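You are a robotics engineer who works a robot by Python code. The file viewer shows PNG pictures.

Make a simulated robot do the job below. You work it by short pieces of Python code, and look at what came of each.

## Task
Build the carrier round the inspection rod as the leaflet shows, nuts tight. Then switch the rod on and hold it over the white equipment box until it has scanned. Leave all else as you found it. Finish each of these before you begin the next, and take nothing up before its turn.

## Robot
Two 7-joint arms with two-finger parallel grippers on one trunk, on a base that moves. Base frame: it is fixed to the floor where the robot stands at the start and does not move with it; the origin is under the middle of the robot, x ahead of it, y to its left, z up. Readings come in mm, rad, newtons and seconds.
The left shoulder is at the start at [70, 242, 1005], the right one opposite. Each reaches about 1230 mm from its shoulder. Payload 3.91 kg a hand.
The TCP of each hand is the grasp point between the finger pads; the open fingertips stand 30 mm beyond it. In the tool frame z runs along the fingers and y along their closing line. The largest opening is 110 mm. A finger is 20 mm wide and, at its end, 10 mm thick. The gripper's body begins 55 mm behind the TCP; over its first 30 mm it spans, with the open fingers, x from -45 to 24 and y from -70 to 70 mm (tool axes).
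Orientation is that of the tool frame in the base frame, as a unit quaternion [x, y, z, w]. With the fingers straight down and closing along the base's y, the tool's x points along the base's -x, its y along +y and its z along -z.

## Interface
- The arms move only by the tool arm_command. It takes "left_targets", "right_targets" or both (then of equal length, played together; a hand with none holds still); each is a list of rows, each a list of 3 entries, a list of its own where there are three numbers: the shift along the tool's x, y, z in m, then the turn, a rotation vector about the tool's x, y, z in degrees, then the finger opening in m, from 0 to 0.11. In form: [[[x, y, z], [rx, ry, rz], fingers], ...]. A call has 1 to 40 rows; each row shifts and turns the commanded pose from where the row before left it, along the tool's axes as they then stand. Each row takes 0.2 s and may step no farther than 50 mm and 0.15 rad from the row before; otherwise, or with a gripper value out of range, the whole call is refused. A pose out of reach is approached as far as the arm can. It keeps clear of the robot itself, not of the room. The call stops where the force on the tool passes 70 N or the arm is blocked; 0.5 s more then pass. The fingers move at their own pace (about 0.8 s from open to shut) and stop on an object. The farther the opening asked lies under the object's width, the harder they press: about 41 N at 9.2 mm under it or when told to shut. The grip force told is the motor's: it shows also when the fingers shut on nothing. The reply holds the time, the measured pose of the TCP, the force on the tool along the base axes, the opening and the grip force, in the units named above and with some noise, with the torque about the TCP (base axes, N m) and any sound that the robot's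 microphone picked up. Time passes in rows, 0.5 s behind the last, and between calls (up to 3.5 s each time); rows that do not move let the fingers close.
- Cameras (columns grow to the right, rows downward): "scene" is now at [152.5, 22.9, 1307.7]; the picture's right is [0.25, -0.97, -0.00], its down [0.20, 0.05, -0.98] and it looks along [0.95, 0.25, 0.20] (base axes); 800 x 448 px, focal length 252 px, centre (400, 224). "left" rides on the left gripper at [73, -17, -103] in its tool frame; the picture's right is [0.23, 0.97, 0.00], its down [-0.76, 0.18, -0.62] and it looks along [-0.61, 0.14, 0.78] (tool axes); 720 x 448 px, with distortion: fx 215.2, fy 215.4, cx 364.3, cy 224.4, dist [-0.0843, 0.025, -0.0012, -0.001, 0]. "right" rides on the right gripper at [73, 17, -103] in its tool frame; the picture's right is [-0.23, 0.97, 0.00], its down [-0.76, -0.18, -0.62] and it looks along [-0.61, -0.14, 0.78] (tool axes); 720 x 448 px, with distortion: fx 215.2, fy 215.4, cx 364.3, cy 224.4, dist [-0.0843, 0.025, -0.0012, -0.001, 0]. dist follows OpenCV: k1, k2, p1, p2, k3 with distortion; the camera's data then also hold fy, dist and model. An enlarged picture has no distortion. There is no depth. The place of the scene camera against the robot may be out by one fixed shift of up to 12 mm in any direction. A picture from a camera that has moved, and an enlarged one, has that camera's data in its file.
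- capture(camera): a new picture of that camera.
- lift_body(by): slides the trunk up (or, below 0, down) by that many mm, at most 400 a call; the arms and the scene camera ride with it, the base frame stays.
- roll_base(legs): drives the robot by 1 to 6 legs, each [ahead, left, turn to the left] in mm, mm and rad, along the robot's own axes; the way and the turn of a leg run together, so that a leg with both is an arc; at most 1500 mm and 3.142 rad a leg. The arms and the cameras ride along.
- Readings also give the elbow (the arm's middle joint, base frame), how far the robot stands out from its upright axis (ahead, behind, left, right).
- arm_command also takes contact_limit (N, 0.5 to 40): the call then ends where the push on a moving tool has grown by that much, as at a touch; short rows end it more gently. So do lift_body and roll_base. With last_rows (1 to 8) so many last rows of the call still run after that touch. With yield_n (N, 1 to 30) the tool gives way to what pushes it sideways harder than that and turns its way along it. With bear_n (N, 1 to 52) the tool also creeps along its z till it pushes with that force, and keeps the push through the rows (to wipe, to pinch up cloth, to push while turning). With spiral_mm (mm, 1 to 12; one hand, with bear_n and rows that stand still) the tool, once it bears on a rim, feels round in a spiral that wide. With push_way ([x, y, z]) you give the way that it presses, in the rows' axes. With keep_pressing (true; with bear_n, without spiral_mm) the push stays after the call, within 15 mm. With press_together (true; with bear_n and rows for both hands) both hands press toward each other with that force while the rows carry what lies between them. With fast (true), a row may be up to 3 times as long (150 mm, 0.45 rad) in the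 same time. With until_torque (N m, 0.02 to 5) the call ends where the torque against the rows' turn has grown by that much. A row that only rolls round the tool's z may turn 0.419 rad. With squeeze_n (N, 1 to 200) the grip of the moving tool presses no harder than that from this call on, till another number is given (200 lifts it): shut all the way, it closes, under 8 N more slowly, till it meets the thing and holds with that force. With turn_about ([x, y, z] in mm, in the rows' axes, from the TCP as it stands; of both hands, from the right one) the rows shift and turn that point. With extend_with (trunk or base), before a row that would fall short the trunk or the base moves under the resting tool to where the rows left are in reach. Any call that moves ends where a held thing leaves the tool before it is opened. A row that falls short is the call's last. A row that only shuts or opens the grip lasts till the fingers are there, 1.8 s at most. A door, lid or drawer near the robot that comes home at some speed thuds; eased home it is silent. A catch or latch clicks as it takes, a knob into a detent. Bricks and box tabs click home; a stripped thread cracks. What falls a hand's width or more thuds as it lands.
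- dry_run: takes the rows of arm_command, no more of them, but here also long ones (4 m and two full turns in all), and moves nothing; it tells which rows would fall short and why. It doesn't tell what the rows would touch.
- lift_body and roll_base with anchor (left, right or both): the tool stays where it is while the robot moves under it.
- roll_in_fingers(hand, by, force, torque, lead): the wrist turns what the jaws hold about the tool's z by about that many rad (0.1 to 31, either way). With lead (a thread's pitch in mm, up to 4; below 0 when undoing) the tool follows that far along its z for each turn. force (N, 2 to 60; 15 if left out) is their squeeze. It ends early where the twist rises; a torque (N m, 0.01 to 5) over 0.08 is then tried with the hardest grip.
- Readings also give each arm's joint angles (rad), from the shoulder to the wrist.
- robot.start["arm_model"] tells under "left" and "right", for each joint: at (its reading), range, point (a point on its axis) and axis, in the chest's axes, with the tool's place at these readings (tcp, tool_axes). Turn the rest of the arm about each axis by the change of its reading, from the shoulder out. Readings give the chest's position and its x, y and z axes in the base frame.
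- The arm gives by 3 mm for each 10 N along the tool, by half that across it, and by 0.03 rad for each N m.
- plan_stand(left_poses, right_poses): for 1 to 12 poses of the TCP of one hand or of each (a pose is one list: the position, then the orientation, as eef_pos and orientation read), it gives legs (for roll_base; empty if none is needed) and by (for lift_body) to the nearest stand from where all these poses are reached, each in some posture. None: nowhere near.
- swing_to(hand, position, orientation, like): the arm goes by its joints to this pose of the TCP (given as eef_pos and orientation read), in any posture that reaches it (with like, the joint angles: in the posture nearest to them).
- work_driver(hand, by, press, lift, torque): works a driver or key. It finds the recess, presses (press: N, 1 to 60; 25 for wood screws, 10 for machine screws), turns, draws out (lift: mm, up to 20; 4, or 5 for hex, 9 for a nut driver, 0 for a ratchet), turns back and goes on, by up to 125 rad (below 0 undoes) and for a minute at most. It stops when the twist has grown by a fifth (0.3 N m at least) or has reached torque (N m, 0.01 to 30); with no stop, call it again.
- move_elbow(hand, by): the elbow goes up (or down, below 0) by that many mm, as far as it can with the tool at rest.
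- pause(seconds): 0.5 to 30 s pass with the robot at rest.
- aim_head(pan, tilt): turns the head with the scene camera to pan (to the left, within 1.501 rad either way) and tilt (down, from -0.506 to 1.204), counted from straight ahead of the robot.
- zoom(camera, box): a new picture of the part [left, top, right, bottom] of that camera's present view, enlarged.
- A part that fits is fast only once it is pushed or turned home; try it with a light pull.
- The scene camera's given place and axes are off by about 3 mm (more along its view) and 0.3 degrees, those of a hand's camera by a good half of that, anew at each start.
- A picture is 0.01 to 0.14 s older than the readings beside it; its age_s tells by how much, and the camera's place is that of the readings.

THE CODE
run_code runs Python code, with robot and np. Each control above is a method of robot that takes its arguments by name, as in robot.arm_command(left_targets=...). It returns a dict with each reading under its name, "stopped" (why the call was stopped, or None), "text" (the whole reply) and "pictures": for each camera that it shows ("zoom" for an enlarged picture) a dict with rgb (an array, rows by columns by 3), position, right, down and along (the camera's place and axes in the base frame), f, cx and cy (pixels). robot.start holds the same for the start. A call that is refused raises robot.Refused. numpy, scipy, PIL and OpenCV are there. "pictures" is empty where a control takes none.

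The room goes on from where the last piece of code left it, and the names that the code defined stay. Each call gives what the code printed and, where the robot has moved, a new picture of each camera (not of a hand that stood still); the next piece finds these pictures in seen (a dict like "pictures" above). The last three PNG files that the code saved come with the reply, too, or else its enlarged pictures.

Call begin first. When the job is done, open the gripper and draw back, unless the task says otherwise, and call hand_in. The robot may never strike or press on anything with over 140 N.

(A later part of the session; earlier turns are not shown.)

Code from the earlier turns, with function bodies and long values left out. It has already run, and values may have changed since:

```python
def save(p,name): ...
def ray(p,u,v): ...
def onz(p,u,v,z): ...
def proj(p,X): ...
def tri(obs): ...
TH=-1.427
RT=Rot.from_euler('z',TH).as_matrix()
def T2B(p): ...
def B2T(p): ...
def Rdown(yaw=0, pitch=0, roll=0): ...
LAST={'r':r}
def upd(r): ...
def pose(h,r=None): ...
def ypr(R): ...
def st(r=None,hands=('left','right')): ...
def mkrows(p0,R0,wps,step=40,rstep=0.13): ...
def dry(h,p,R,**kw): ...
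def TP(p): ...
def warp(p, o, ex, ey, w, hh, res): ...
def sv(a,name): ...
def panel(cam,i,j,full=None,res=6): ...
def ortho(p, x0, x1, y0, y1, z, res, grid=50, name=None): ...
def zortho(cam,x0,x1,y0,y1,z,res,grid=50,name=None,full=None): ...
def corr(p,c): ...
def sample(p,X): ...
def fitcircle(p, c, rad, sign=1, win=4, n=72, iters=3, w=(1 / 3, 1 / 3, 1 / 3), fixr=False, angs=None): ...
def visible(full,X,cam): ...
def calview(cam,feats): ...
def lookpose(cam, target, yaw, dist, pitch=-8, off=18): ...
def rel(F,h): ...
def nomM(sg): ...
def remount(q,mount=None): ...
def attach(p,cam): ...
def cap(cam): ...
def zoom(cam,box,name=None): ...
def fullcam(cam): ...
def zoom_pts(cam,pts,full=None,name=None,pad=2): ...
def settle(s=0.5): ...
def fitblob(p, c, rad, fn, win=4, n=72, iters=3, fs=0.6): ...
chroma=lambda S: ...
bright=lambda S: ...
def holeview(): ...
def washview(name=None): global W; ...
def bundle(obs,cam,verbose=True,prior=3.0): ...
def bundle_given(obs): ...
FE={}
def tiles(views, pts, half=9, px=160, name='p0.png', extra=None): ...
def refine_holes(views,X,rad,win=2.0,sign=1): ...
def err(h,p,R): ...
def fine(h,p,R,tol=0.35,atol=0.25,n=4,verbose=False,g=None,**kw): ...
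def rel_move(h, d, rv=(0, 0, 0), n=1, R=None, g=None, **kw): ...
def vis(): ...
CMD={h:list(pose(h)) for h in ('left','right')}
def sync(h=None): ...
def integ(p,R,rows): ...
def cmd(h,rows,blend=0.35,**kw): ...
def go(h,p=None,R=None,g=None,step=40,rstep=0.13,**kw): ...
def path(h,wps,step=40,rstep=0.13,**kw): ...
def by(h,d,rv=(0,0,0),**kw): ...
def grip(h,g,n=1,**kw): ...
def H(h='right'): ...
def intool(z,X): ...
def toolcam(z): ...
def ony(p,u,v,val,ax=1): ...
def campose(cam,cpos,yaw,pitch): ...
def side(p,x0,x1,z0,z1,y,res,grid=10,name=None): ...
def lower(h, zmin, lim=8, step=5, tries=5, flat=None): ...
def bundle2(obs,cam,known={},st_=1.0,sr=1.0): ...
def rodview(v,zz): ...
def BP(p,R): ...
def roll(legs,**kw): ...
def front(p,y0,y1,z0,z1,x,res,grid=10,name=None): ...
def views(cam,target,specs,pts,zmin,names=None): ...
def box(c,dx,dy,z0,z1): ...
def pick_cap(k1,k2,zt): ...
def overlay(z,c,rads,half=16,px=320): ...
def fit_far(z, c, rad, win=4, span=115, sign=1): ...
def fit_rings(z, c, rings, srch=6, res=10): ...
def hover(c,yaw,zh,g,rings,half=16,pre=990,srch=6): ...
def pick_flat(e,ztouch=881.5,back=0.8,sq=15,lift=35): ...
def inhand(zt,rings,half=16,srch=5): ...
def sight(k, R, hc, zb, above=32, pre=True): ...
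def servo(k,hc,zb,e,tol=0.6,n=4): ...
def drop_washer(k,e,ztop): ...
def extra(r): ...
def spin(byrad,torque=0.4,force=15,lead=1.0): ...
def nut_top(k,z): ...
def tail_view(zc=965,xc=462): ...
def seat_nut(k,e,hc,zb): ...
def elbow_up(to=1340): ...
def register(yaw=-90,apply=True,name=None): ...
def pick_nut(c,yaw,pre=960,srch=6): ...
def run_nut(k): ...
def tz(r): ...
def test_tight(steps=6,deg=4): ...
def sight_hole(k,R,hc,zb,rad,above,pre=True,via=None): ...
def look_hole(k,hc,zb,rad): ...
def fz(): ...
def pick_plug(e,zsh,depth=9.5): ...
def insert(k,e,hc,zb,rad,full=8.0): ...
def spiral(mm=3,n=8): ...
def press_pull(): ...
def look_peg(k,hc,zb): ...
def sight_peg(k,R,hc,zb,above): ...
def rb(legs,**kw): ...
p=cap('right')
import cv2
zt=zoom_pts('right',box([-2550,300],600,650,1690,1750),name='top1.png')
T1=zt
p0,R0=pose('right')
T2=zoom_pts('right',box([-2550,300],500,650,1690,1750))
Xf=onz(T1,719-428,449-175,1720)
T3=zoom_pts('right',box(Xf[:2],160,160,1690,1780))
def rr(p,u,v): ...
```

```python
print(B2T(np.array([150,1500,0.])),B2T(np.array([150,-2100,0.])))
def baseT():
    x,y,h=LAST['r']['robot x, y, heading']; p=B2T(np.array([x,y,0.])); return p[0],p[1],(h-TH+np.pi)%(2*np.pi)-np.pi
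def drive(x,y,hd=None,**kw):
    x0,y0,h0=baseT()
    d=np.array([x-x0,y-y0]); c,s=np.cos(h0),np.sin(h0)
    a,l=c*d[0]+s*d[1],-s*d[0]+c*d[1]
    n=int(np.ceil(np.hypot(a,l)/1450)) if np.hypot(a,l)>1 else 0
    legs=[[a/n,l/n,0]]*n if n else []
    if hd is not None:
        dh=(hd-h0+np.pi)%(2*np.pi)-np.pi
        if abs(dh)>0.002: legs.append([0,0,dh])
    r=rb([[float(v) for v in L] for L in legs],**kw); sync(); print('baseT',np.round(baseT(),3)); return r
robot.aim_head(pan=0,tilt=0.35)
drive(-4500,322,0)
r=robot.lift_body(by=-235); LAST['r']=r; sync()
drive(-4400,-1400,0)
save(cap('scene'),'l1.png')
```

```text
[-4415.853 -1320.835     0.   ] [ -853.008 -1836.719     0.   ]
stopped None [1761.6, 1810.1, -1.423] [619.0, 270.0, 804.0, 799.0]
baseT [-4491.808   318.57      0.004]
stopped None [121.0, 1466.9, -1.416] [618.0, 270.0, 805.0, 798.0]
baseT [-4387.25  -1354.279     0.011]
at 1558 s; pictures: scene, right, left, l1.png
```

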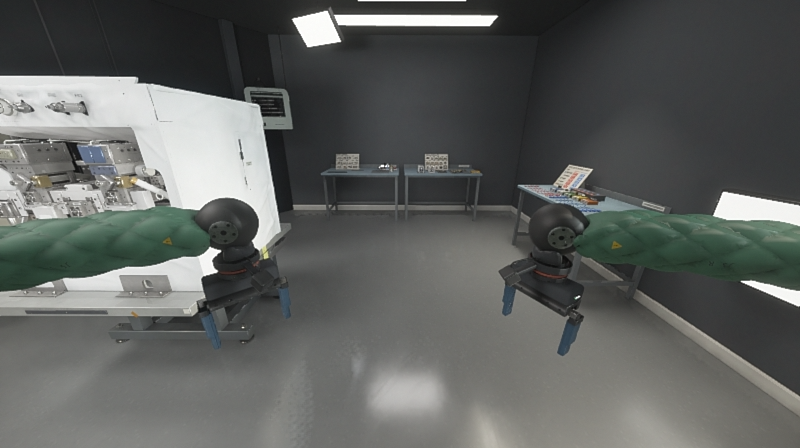

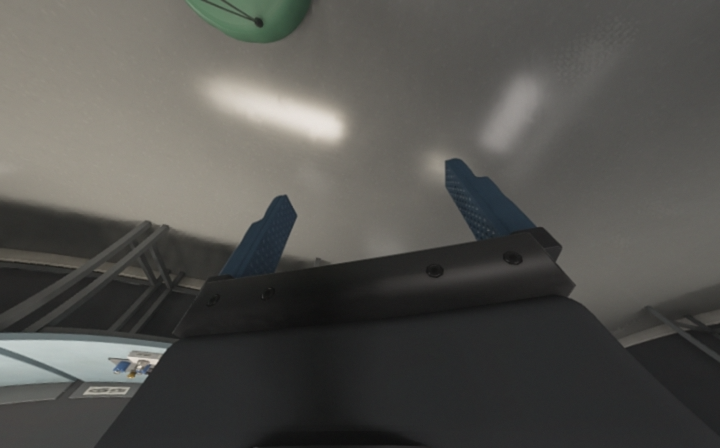

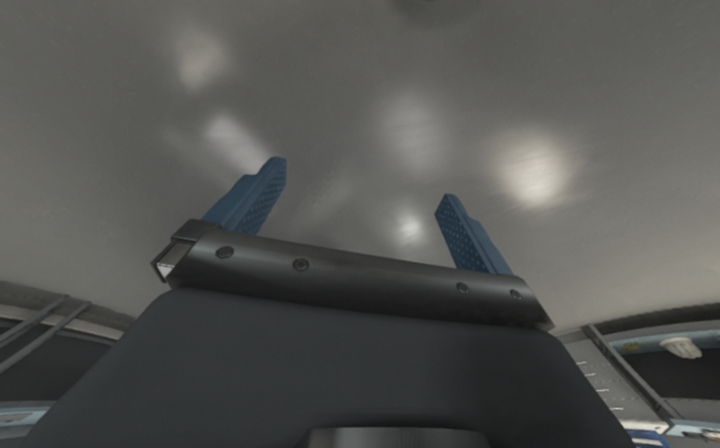

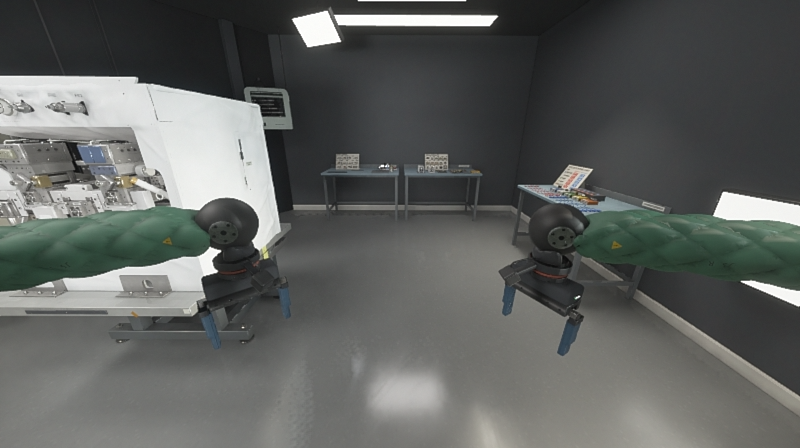

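```python
drive(-3500,-1550,0)
drive(-1000,-1450,0)
drive(-800,-800,0)
drive(-500,-800,0)
robot.aim_head(pan=-0.3,tilt=0.6)
st()
full=cap('scene')
zs=zoom_pts('scene',box([440,-1100],130,200,851,990),full=full,name='c1.png')
```

```text
stopped None [57.5, 542.8, -1.433] [618.0, 270.0, 804.0, 799.0]
baseT [-3481.787 -1549.548    -0.006]
stopped None [519.5, -1898.0, -1.417] [617.0, 270.0, 804.0, 799.0]
baseT [ -999.973 -1442.086     0.01 ]
stopped None [1194.3, -2002.8, -1.433] [618.0, 270.0, 805.0, 798.0]
baseT [-799.555 -789.269   -0.006]
stopped None [1225.3, -2297.1, -1.419] [616.0, 270.0, 804.0, 799.0]
baseT [-503.85  -800.762    0.008]
t 1595.7 stopped: None baseT [-503.9 -800.8] 0.008 trunk [-703.0, 237.0]
  left [  42.  -516.9 1169.5] ypr [40.6  0.2 -0.2] F [-0.7  0.2  0.6] T [-0.01 -0.02 -0.01] gap 110.2 g 0.0 q [ 1.89  1.16 -1.67  2.33 -1.36  1.62 -1.27]
  right [   51.  -1063.4  1159.9] ypr [-59.2  -0.3   0.6] F [ 0.7 -0.   0.4] T [-0.01  0.02  0.01] gap 108.5 g 0.2 q [ 1.96  1.13 -1.78  2.33 -1.36  1.55 -0.92]
at 1597 s; pictures: scene, right, left, c1.png
```

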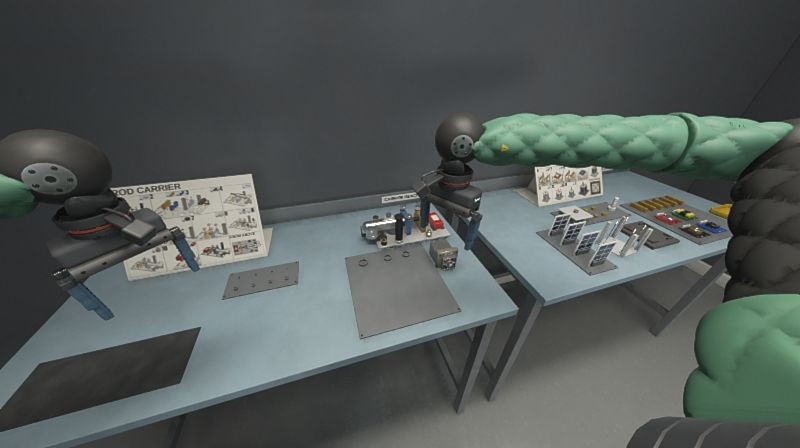

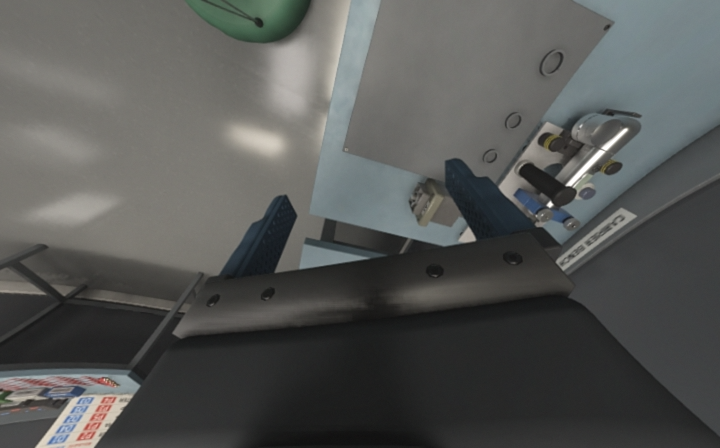

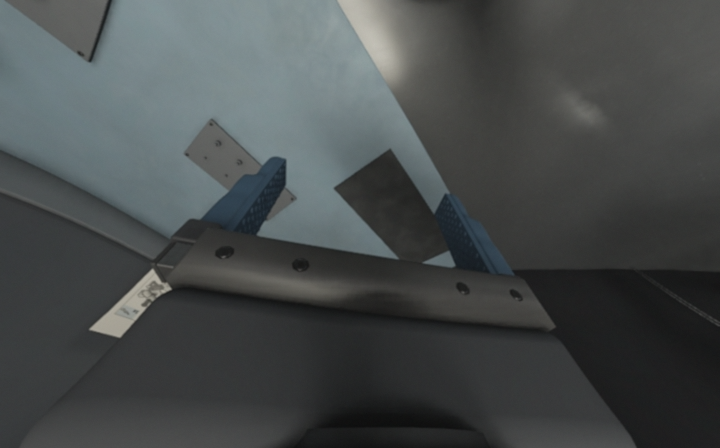

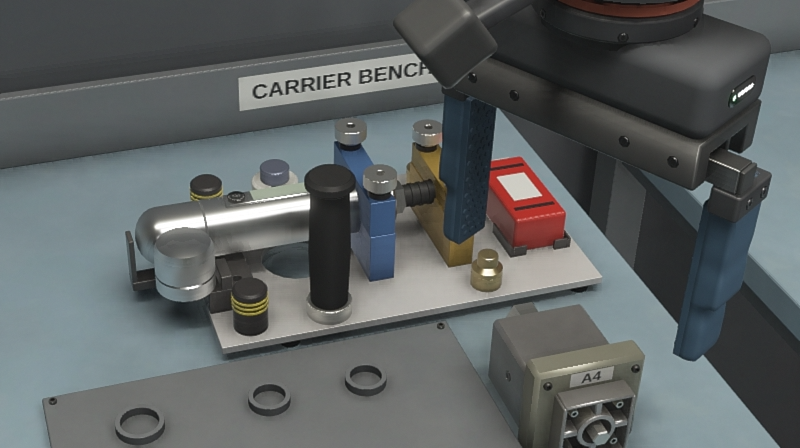

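```python
pp,RR=campose('right',np.array([160,-1050,960.]),0,62); print(pp,ypr(RR))
path('right',[([120,-1060,1100],Rdown(-20,30)),(pp+np.array([-30,0,60]),RR),(pp,RR)])
settle(0.6); st()
V1=zoom_pts('right',box([387,-1055],20,60,855,995))
o=front(V1,-1110,-1000,855,1000,387.5,5,grid=10,name='hprof.png')
V2=zoom_pts('right',box([420,-1040],20,140,851,995))
sv(np.ascontiguousarray(V2['rgb'][::-1,::-1]),'hside.png')
```

```text
[  284.889 -1067.38    976.076] [ 0. 62.  0.]
NOTE off by [-20.5  -0.   51.6] [0.2 1.2 0.1]
  > right hand out of reach, approached as far as the arm can: row 14 (row 14: joint 5 at its end (1 is at the shoulder); short by 24.0 mm and 0.017 rad)
t 1602.3 stopped: None baseT [-504.2 -800.8] 0.008 trunk [-703.0, 237.0]
  left [  43.2 -515.6 1169.2] ypr [40.6  0.  -0.1] F [-0.8  0.   0.1] T [-0.01 -0.03  0.  ] gap 110.2 g 0.2 q [ 1.89  1.16 -1.68  2.33 -1.36  1.61 -1.27]
  right [  264.5 -1067.3  1027.6] ypr [-0.4 60.9  0.3] F [-0.2  0.3 -0.4] T [-0.   -0.03 -0.01] gap 108.5 g 0.1 q [ 1.18  1.08 -1.4   2.21 -2.86  1.16 -1.76]
at 1602 s; pictures: scene, right, hprof.png, hside.png
```

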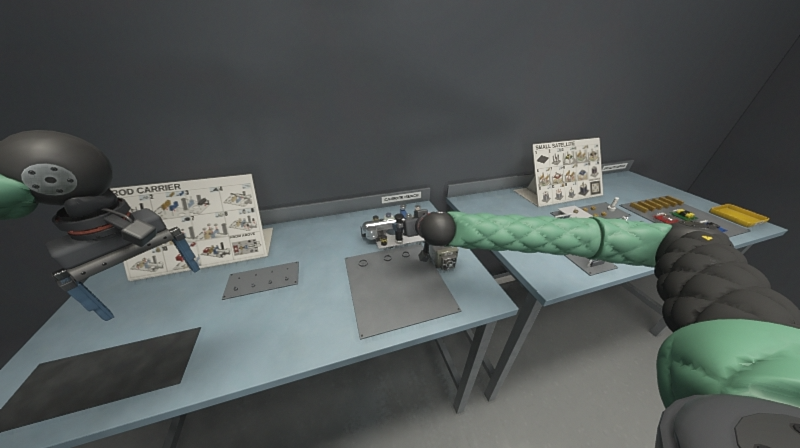

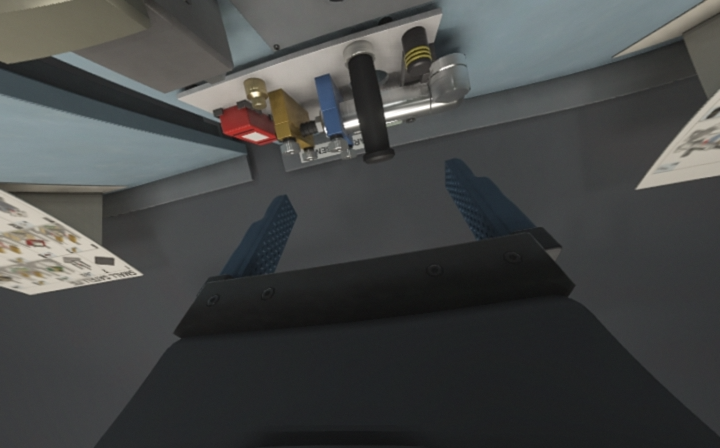

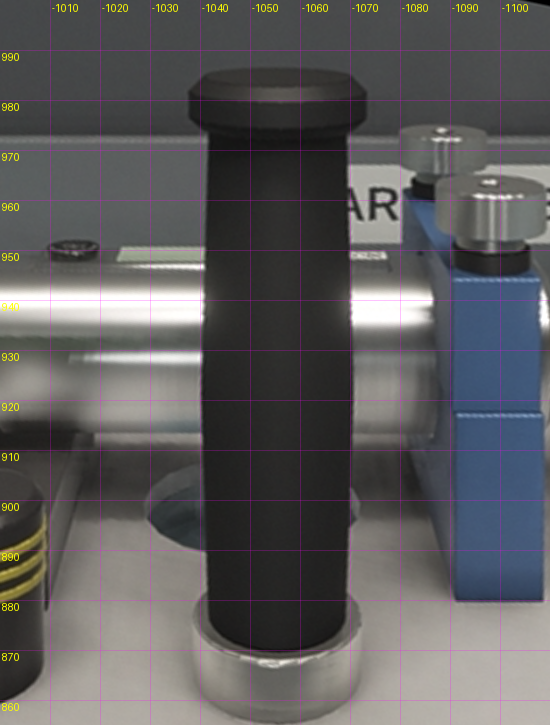

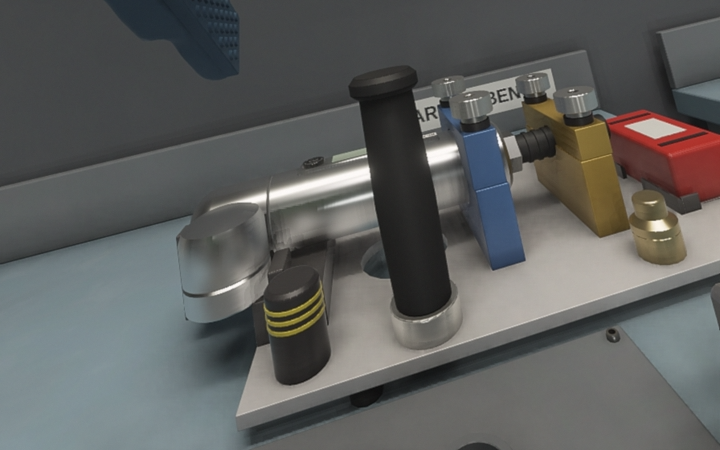

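```python
sync()
path('right',[([250,-1067,1120],Rdown(-10,30)),([380,-1040,1120],Rdown(-90,0)),([420,-1020,1080],Rdown(-180,0))])
go('right',[420,-1015,1040],Rdown(-180),g=0.0); settle(1.0); st()
B1=zoom_pts('right',box([461,-1030],25,55,925,935),name='b1.png')
o=ortho(B1,435,490,-1090,-980,931,7,grid=10,name='b1o.png')
print(FE)
```

```text
t 1611.7 stopped: None baseT [-504.2 -800.8] 0.008 trunk [-703.0, 237.0]
  left [  42.3 -515.4 1169.1] ypr [40.6  0.1 -0.2] F [ 0.7  0.1 -0.1] T [ 0.01 -0.    0.01] gap 110.2 g 0.1 q [ 1.89  1.16 -1.68  2.34 -1.36  1.62 -1.26]
  right [  418.4 -1014.9  1041.6] ypr [-179.7    0.1    0.1] F [-0.7 -0.1 -0.4] T [-0.02  0.03  0.02] gap 0.0 g 28.7 q [ 1.32  0.62 -1.2   1.42 -1.81  1.75  0.74]
{'yn': array([  426.438, -1169.704,   939.415]), 'yf': array([  497.874, -1169.539,   939.3  ]), 'bn': array([  425.06 , -1103.144,   951.07 ]), 'bf': array([  497.458, -1104.756,   950.9  ]), 'pn': array([  388.448, -1179.94 ,   875.052]), 'pf': array([  536.008, -1178.672,   876.894]), 'pinf': array([ 486.84 , -993.393,  876.707]), 'y1': array([ 249.016, -910.443,  899.396]), 'y2': array([ 191.59 , -953.803,  899.327]), 'b1': array([  90.01 , -984.413,  899.527]), 'b2': array([  147.075, -1028.332,   899.461]), 'handle': array([  387.808, -1054.456,   985.503]), 'Ha': array([ 533.454, -994.923,  863.2  ]), 'Hb': array([  526.013, -1049.156,   863.2  ]), 'Hbig': array([  462.018, -1049.73 ,   863.5  ]), 'Hc': array([ 388.3, -995.8,  863.1]), 'bc1': array([ 367.808, -714.219,  879.326]), 'bc2': array([ 386.145, -784.392,  879.307]), 'yc1': array([  64.222, -647.848,  868.291]), 'yc2': array([   9.791, -695.591,  868.364])}
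at 1612 s; pictures: scene, right, b1.png, b1o.png
```

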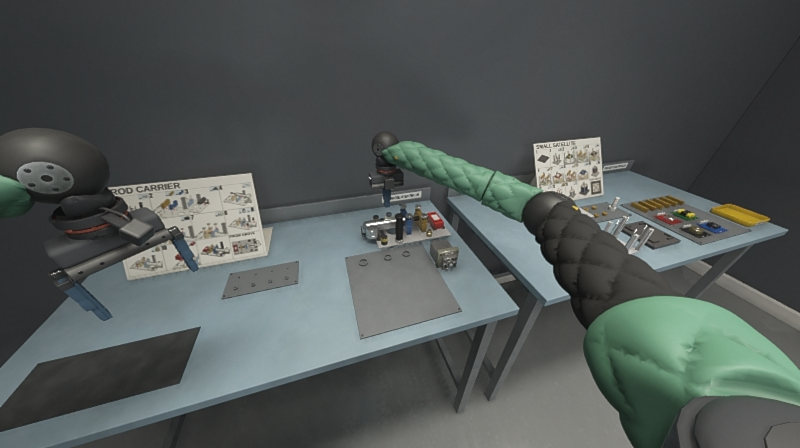

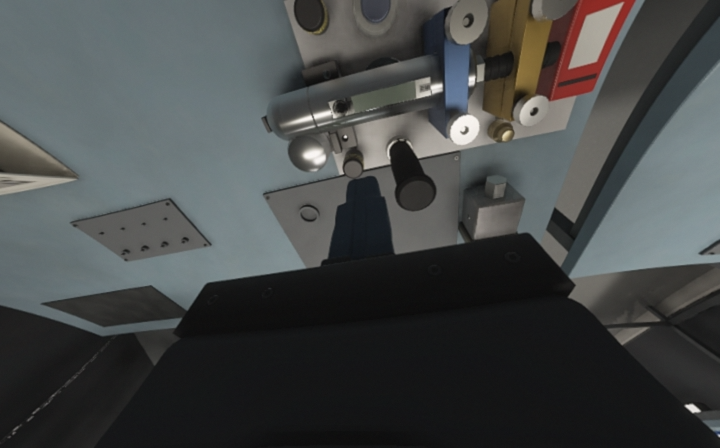

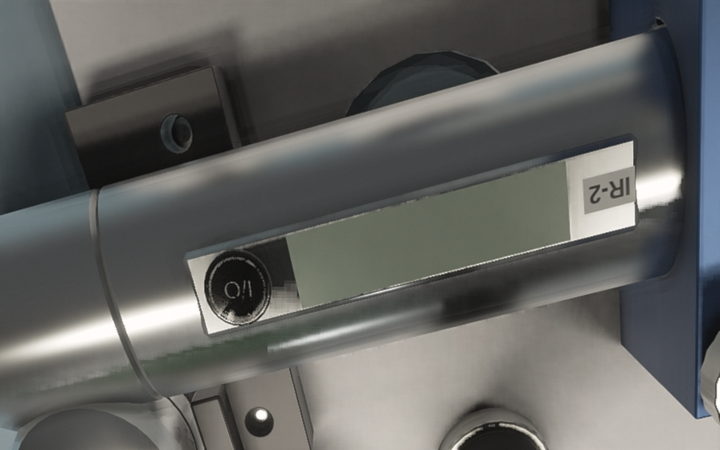

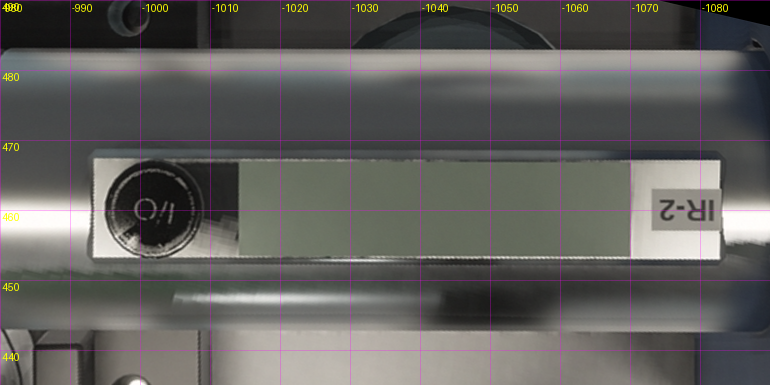

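```python
go('right',[460.3,-1001,1000],Rdown(-180),g=0.0,step=20)
go('right',[460.3,-1001,972],Rdown(-180),g=0.0,step=8,contact_limit=6); settle(0.5); st()
rows=[[[0,0,0.0015],[0,0,0],0.0]]*12+[[[0,0,-0.006],[0,0,0],0.0]]*2
r=cmd('right',rows,contact_limit=8,last_rows=2); sync(); st()
print(r['text'][-300:])
go('right',[420,-1015,1040],Rdown(-180),g=0.0); settle(0.5)
def disp(name='d.png',c=(461,-1038,931)):
    z=zoom_pts('right',box([c[0],c[1]],16,50,c[2]-2,c[2]+2))
    sv(np.ascontiguousarray(z['rgb'][::-1,::-1]),name); return z
B2=disp()
```

```text
t 1614.8 stopped: None baseT [-504.2 -800.8] 0.008 trunk [-703.0, 237.0]
  left [  42.3 -515.3 1169.1] ypr [40.6  0.1 -0.2] F [ 0.1  0.6 -0.4] T [-0.   -0.01 -0.04] gap 110.2 g 0.1 q [ 1.89  1.16 -1.68  2.34 -1.36  1.62 -1.26]
  right [  459.5 -1001.4   973.7] ypr [-179.7    0.1    0.1] F [-0.1 -0.1 -0.4] T [ 0.    0.01 -0.01] gap 0.0 g 28.2 q [ 1.29  0.54 -1.24  1.26 -1.86  1.66  0.67]
  > a touch in row 13; it went on from row 14
  > heard: click
t 1618.5 stopped: None baseT [-504.1 -800.7] 0.008 trunk [-702.0, 238.0]
  left [  42.5 -515.2 1169. ] ypr [40.6  0.1 -0.2] F [0.1 0.2 0.2] T [-0.02 -0.01 -0.01] gap 110.2 g 0.1 q [ 1.89  1.16 -1.68  2.34 -1.36  1.62 -1.26]
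  right [  460.7 -1001.6   962.9] ypr [-179.6    0.1    0.1] F [ 1.3 -1.   0.5] T [-0.01 -0.01 -0.02] gap 0.0 g 28.7 q [ 1.28  0.54 -1.24  1.26 -1.87  1.65  0.67]
vel left (down, up): [-702.0, 238.0]
robot x, y, heading: [1225.3, -2296.8, -1.419]
stands out: [1061.0, 270.0, 806.0, 584.0]
chest position: [1230.7, -2311.1, 1256.3]
chest axes: [[0.15, -0.9886, -0.0097], [0.9887, 0.15, -0.0015], [0.0029, -0.0094, 1.0]]
head pan, tilt: [-0.298, 0.599]
heard: click
at 1620 s; pictures: scene, d.png
```

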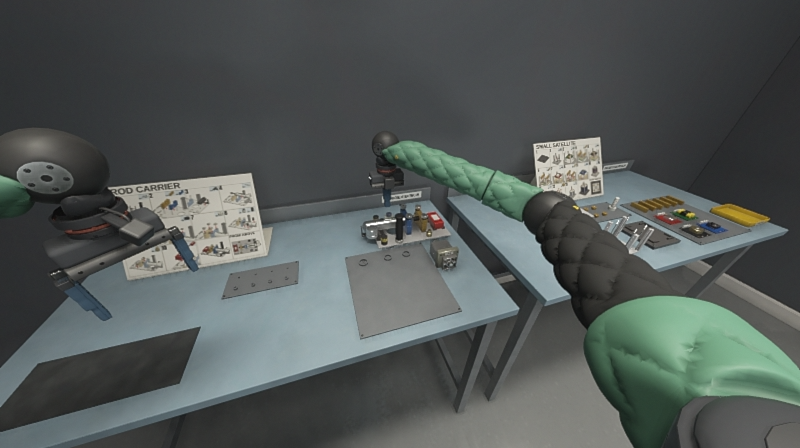

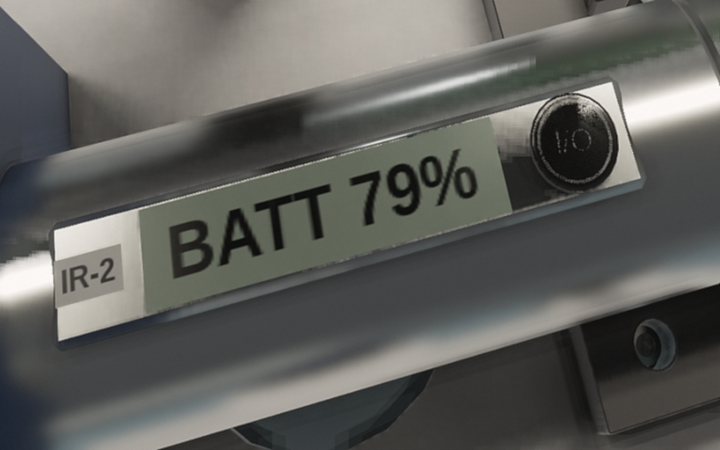

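```python
ims=[]
for i in range(4):
    r=robot.pause(seconds=1.5); LAST['r']=r; extra(r)
    z=zoom_pts('right',box([461,-1038],16,50,929,933)); ims.append(cv2.resize(np.ascontiguousarray(z['rgb'][::-1,::-1]),(360,225)))
sv(np.vstack([np.hstack(ims[:2]),np.hstack(ims[2:])]),'d.png')
```

```text
at 1626 s; pictures: scene, d.png
```

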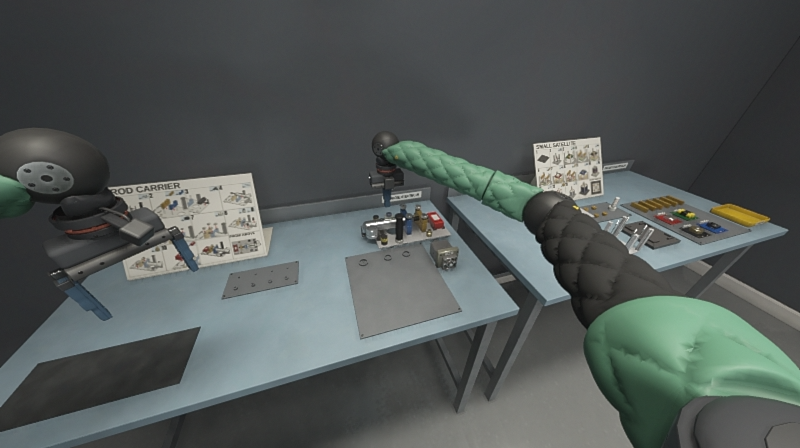

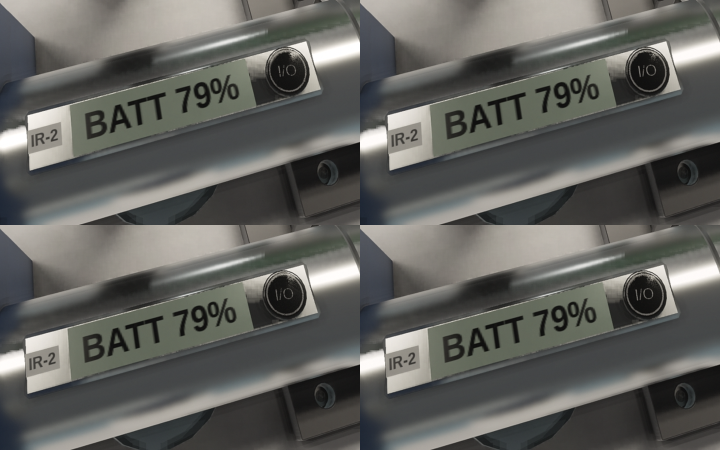

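```python
GY,GP=-127,-27
RG=Rdown(GY,GP); print(RG)
HC=np.array([387.6,-1055.0,931.0])
PG=HC-7*RG[:,2]
pre=PG-70*RG[:,2]
print(PG,pre)
path('right',[([400,-1030,1070],Rdown(-170),0.046),(pre+np.array([0,0,50]),RG,0.046),(pre,RG,0.046)],step=25)
settle(0.6); st()
G1=zoom_pts('right',box([387.6,-1055],60,60,900,990),name='g1.png')
for zc in (985.5,875): print(proj(G1,np.array([387.6,-1055,zc])))
```

```text
[[ 0.536  0.799  0.273]
 [ 0.712 -0.602  0.363]
 [ 0.454  0.    -0.891]]
[  385.687 -1057.538   937.237] [  366.562 -1082.918   999.608]
t 1629.9 stopped: None baseT [-504.2 -800.8] 0.008 trunk [-702.0, 238.0]
  left [  42.8 -516.2 1168.8] ypr [40.6  0.  -0.1] F [0.2 0.3 0.2] T [ 0.03  0.02 -0.04] gap 110.2 g 0.1 q [ 1.89  1.16 -1.68  2.34 -1.36  1.62 -1.27]
  right [  366.9 -1081.7   998.2] ypr [-127.1  -27.1   -0. ] F [ 0.1  0.2 -0.1] T [-0.03 -0.01  0.  ] gap 46.3 g 0.1 q [ 1.11  0.9  -1.08  1.69 -1.73  1.25 -0.23]
[345.061 254.152]
[365.894 267.051]
at 1630 s; pictures: scene, right, g1.png
```

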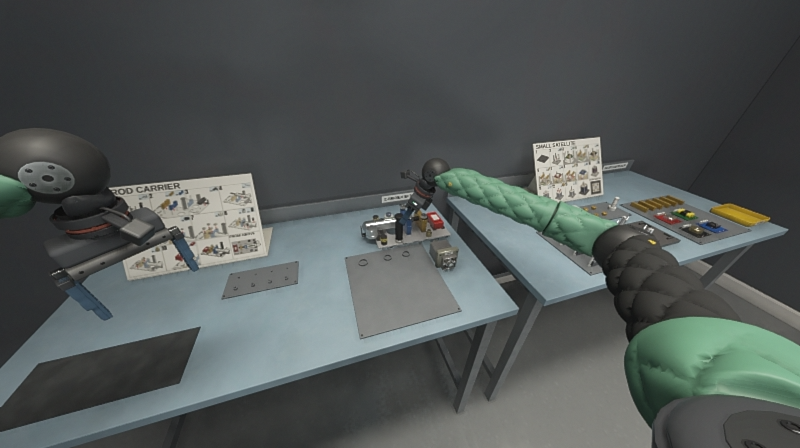

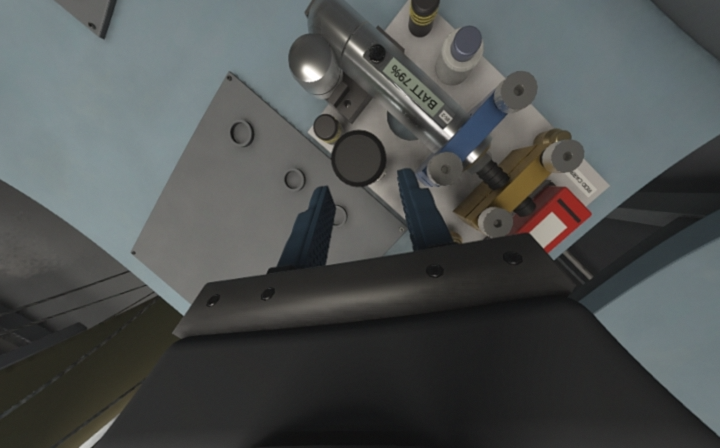

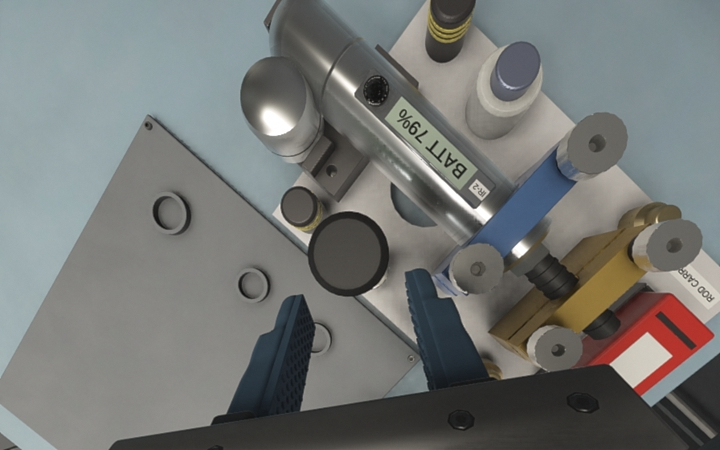

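```python
Xc=onz(G1,348.5,253,985); print(Xc)
HC=np.array([(Xc[0]*2+387.6)/3,(Xc[1]*2-1055)/3,931.0]); PG=HC-7*RG[:,2]
go('right',PG-65*RG[:,2],RG,g=0.046,step=8)
r=go('right',PG,RG,g=0.046,step=5,contact_limit=6); settle(0.5); st()
G2=zoom_pts('right',box([387.6,-1055],60,60,900,960),name='g2.png')
full=cap('scene'); zs=zoom_pts('scene',box([400,-1070],60,90,860,1040),full=full,name='g2s.png')
```

```text
[  388.897 -1055.73    985.   ]
t 1634.7 stopped: None baseT [-504.2 -800.8] 0.008 trunk [-702.0, 238.0]
  left [  42.7 -515.9 1168.7] ypr [40.6  0.1 -0.2] F [ 0.1 -0.7  0. ] T [ 0.01 -0.02  0.02] gap 110.2 g 0.0 q [ 1.89  1.16 -1.68  2.34 -1.36  1.62 -1.27]
  right [  385.9 -1057.6   938.3] ypr [-127.1  -27.1   -0. ] F [-0.5  0.4  0.7] T [-0.02 -0.01 -0.02] gap 46.3 g 0.1 q [ 1.07  0.84 -1.11  1.62 -1.78  1.19 -0.25]
at 1635 s; pictures: scene, right, g2.png, g2s.png
```

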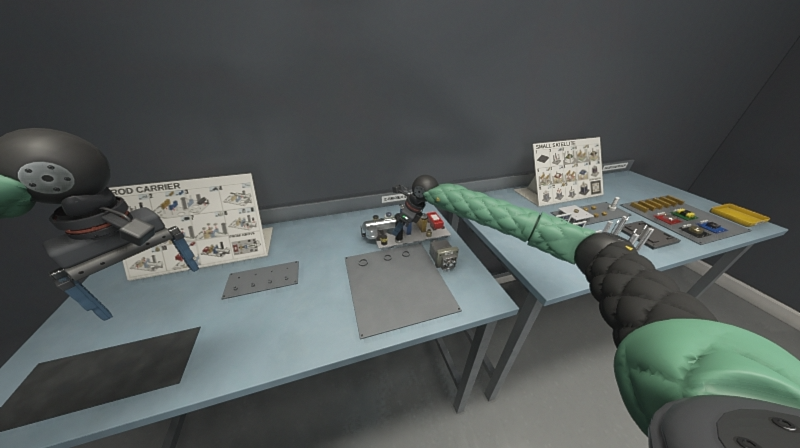

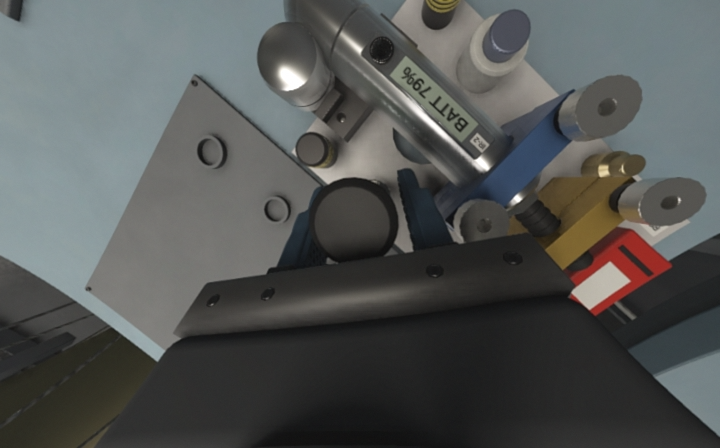

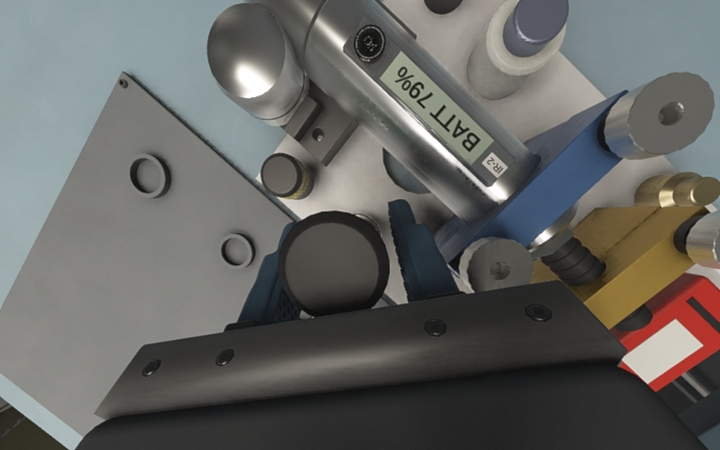

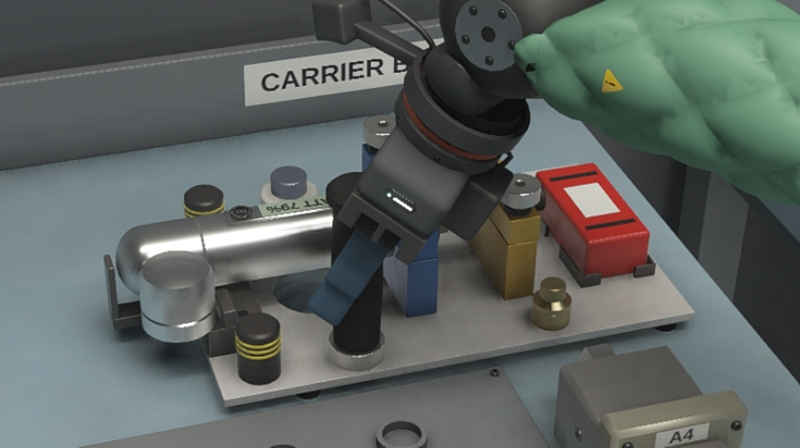

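```python
grip('right',0.0,squeeze_n=200); settle(0.8); st()
REF=cap('right'); P_REF=pose('right')
for i in range(4):
    by('right',[0,0,4],step=2); settle(0.6)
    r=LAST['r']; p,R=pose('right')
    print(np.round(p,1),np.round(ypr(R),1),'F',np.round(RT.T@np.array(r['right_mean force']),1),'T',np.round(RT.T@np.array(r['right_wrist_torque']),2),r['right_finger_gap'],r['right_grasp_force'])
st()
N1=cap('right')
sv(np.vstack([REF['rgb'][:270],N1['rgb'][:270]]),'cmp.png')
full=cap('scene'); zs=zoom_pts('scene',box([440,-1090],90,170,851,1000),full=full,name='g3s.png')
```

```text
t 1636.5 stopped: None baseT [-504.2 -800.8] 0.008 trunk [-702.0, 238.0]
  left [  42.8 -516.1 1168.7] ypr [40.6  0.  -0.1] F [ 0.1 -0.6 -0.8] T [-0.   -0.01  0.01] gap 110.2 g 0.0 q [ 1.89  1.16 -1.68  2.34 -1.36  1.62 -1.27]
  right [  387.  -1060.1   936.9] ypr [-127.3  -27.1   -0.3] F [ 2.6 -0.2 -0.1] T [-0.1  -0.16 -0.21] gap 30.1 g 41.6 q [ 1.07  0.84 -1.11  1.62 -1.78  1.19 -0.25]
[  387.  -1060.1   936.9] [-127.3  -26.8   -0.2] F [ 3.1 -2.5 -7.4] T [-0.03  0.05  0.03] 30.1 41.5
NOTE off by [ 0.4 -1.5 -7. ] [-0.1  0.3 -0.1]
[  387.  -1060.1   936.9] [-127.2  -26.7   -0.2] F [  3.7  -2.3 -15.5] T [-0.01  0.04  0.06] 30.1 41.2
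[  386.8 -1059.4   942.1] [-127.4  -26.4   -0.8] F [  3.4  -2.5 -19.2] T [-0.03  0.31  0.05] 30.3 40.6
[  384.9 -1058.5   945.3] [-127.5  -26.5   -1. ] F [  3.5  -2.  -20.3] T [0.02 0.38 0.11] 30.3 41.1
t 1641.8 stopped: None baseT [-504.2 -800.8] 0.008 trunk [-702.0, 238.0]
  left [  41.8 -516.3 1169.4] ypr [40.6  0.1 -0.1] F [-0.4  0.7  0.4] T [ 0.02 -0.02 -0.02] gap 110.2 g 0.1 q [ 1.9   1.17 -1.68  2.34 -1.36  1.62 -1.26]
  right [  384.9 -1058.5   945.3] ypr [-127.5  -26.5   -1. ] F [  4.1  -3.  -19.9] T [0.02 0.38 0.11] gap 30.3 g 41.1 q [ 1.08  0.84 -1.11  1.62 -1.77  1.21 -0.24]
at 1642 s; pictures: scene, right, cmp.png, g3s.png
```

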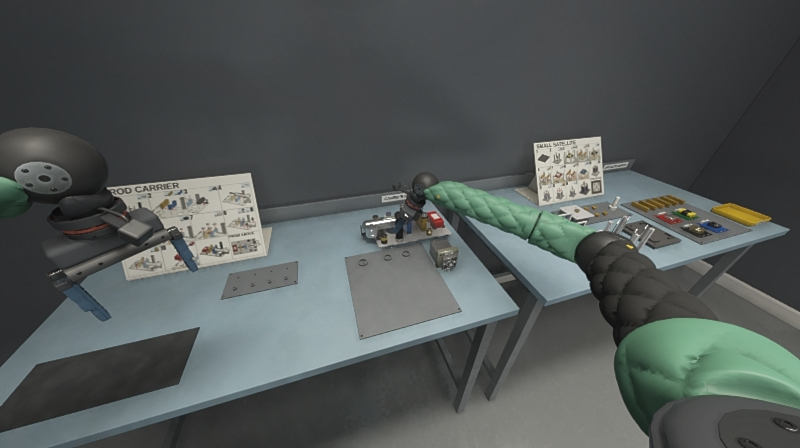

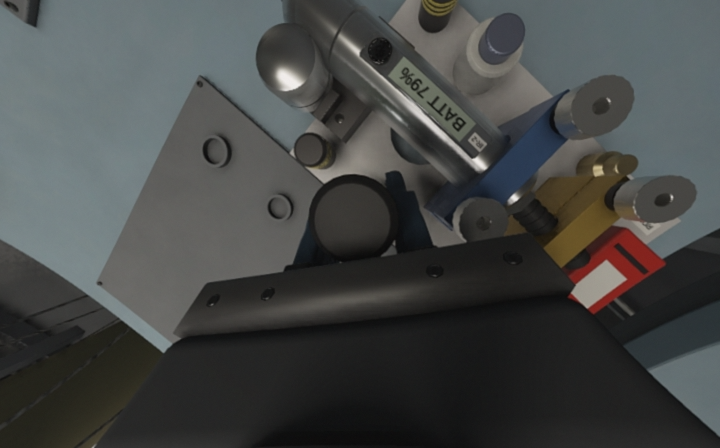

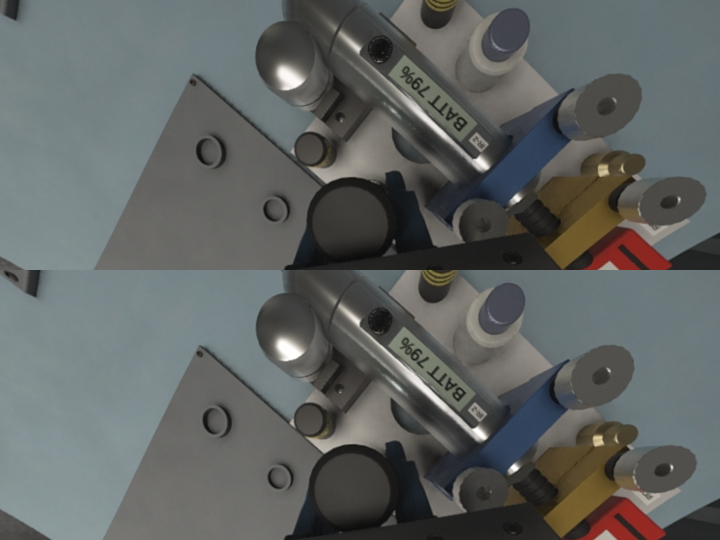

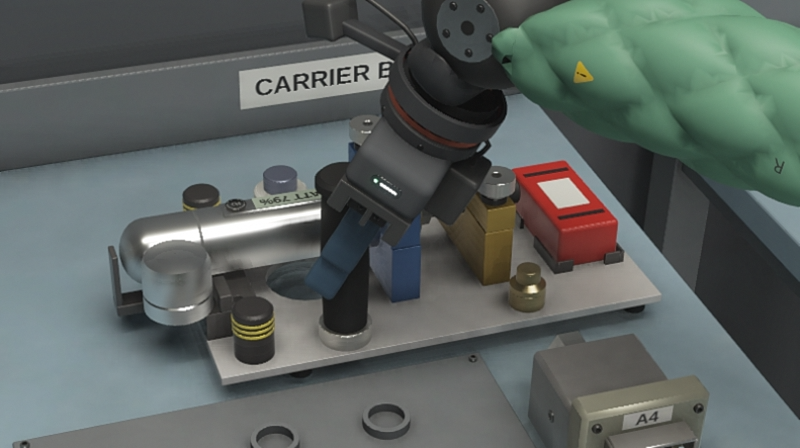

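```python
def rep(h='right'):
    r=LAST['r']; p,R=pose(h)
    F=RT.T@np.array(r.get(h+'_mean force',r[h+'_ft_force'])); Tq=RT.T@np.array(r[h+'_wrist_torque'])
    print(h,np.round(p,1),np.round(ypr(R),1),'F',np.round(F,1),'T',np.round(Tq,2),r[h+'_finger_gap'],r[h+'_grasp_force']); return F,Tq
from scipy.spatial.transform import Rotation as Rot
for i in range(4):
    p,R=CMD['right']
    R2=Rot.from_rotvec(np.radians([0,-1.5,0])).as_matrix()@R
    go('right',p+np.array([0,0,1.5]),R2,step=2,rstep=0.01); settle(0.6); F,Tq=rep()
    if LAST['r']['right_finger_gap']>33: break
N1=cap('right')
sv(np.vstack([REF['rgb'][:270],N1['rgb'][:270]]),'cmp.png')
full=cap('scene'); zs=zoom_pts('scene',box([440,-1090],90,170,851,1000),full=full,name='g3s.png')
```

```text
right [  386.1 -1057.7   946.2] [-127.1  -27.1   -0.8] F [  1.9  -2.2 -22.9] T [0.28 0.93 0.07] 30.5 40.9
NOTE off by [ 0.6  1.1 -0.4] [1.2 1.5 0.2]
right [  386.4 -1057.6   948.3] [-127.2  -28.4   -0.7] F [  1.2  -0.5 -25. ] T [0.64 1.36 0.06] 30.7 41.5
right [  386.8 -1057.    951.7] [-126.7  -29.7    1.1] F [ -0.1   1.1 -24.6] T [ 0.77  1.33 -0.01] 31.9 40.9
right [  386.6 -1057.    951.9] [-126.2  -30.3    2.1] F [  0.4  -0.  -25.2] T [0.85 1.43 0.03] 32.8 41.1
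at 1648 s; pictures: scene, right, cmp.png, g3s.png
```

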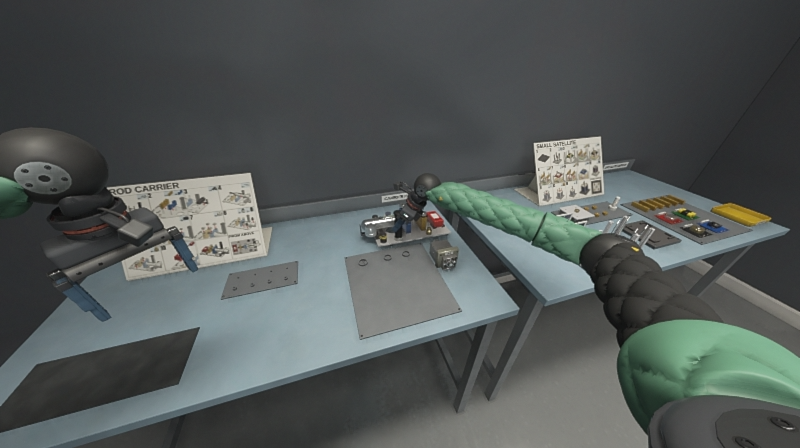

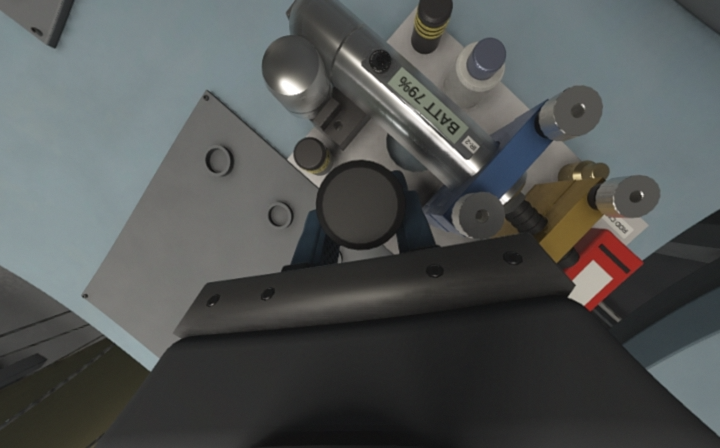

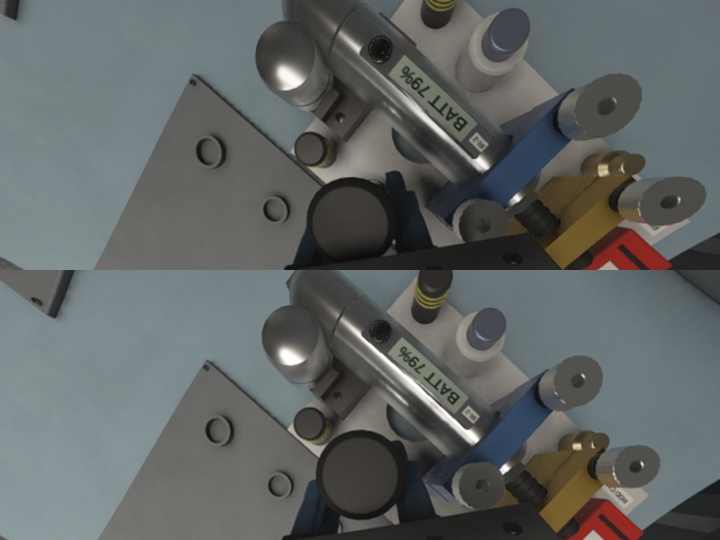

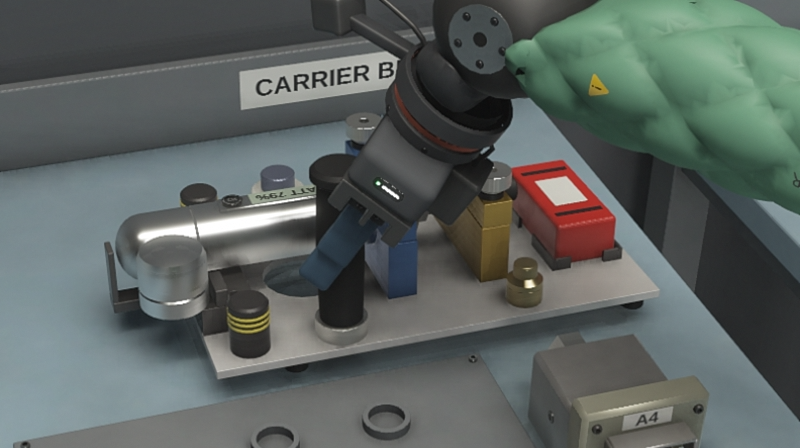

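```python
p,R=CMD['right']
go('right',PG+np.array([0,0,12]),RG,step=2,rstep=0.015); settle(0.5); rep()
go('right',PG+np.array([0,0,4]),RG,step=2,rstep=0.015); settle(0.5); rep()
go('right',PG+np.array([0,0,-2]),RG,step=2,rstep=0.015); settle(0.5); rep()
N1=cap('right')
sv(np.vstack([REF['rgb'][:270],N1['rgb'][:270]]),'cmp.png')
full=cap('scene'); zs=zoom_pts('scene',box([440,-1090],90,170,851,1000),full=full,name='g3s.png')
```

```text
right [  387.8 -1059.7   952.3] [-127.9  -28.2    0.6] F [ -1.5  -3.5 -19.7] T [ 1.08  0.87 -0.46] 31.4 41.1
right [  385.3 -1057.4   944.1] [-127.1  -27.6    1. ] F [ -7.   -2.2 -15.4] T [ 0.76  0.61 -0.49] 30.6 40.5
NOTE off by [-2.5 -0.7  6.8] [-0.6 -1.3 -0. ]
right [  384.2 -1058.7   942. ] [-126.1  -27.1    1.3] F [-9.  -2.4 -5.9] T [ 0.54  0.35 -0.31] 30.4 40.9
at 1653 s; pictures: scene, right, cmp.png, g3s.png
```

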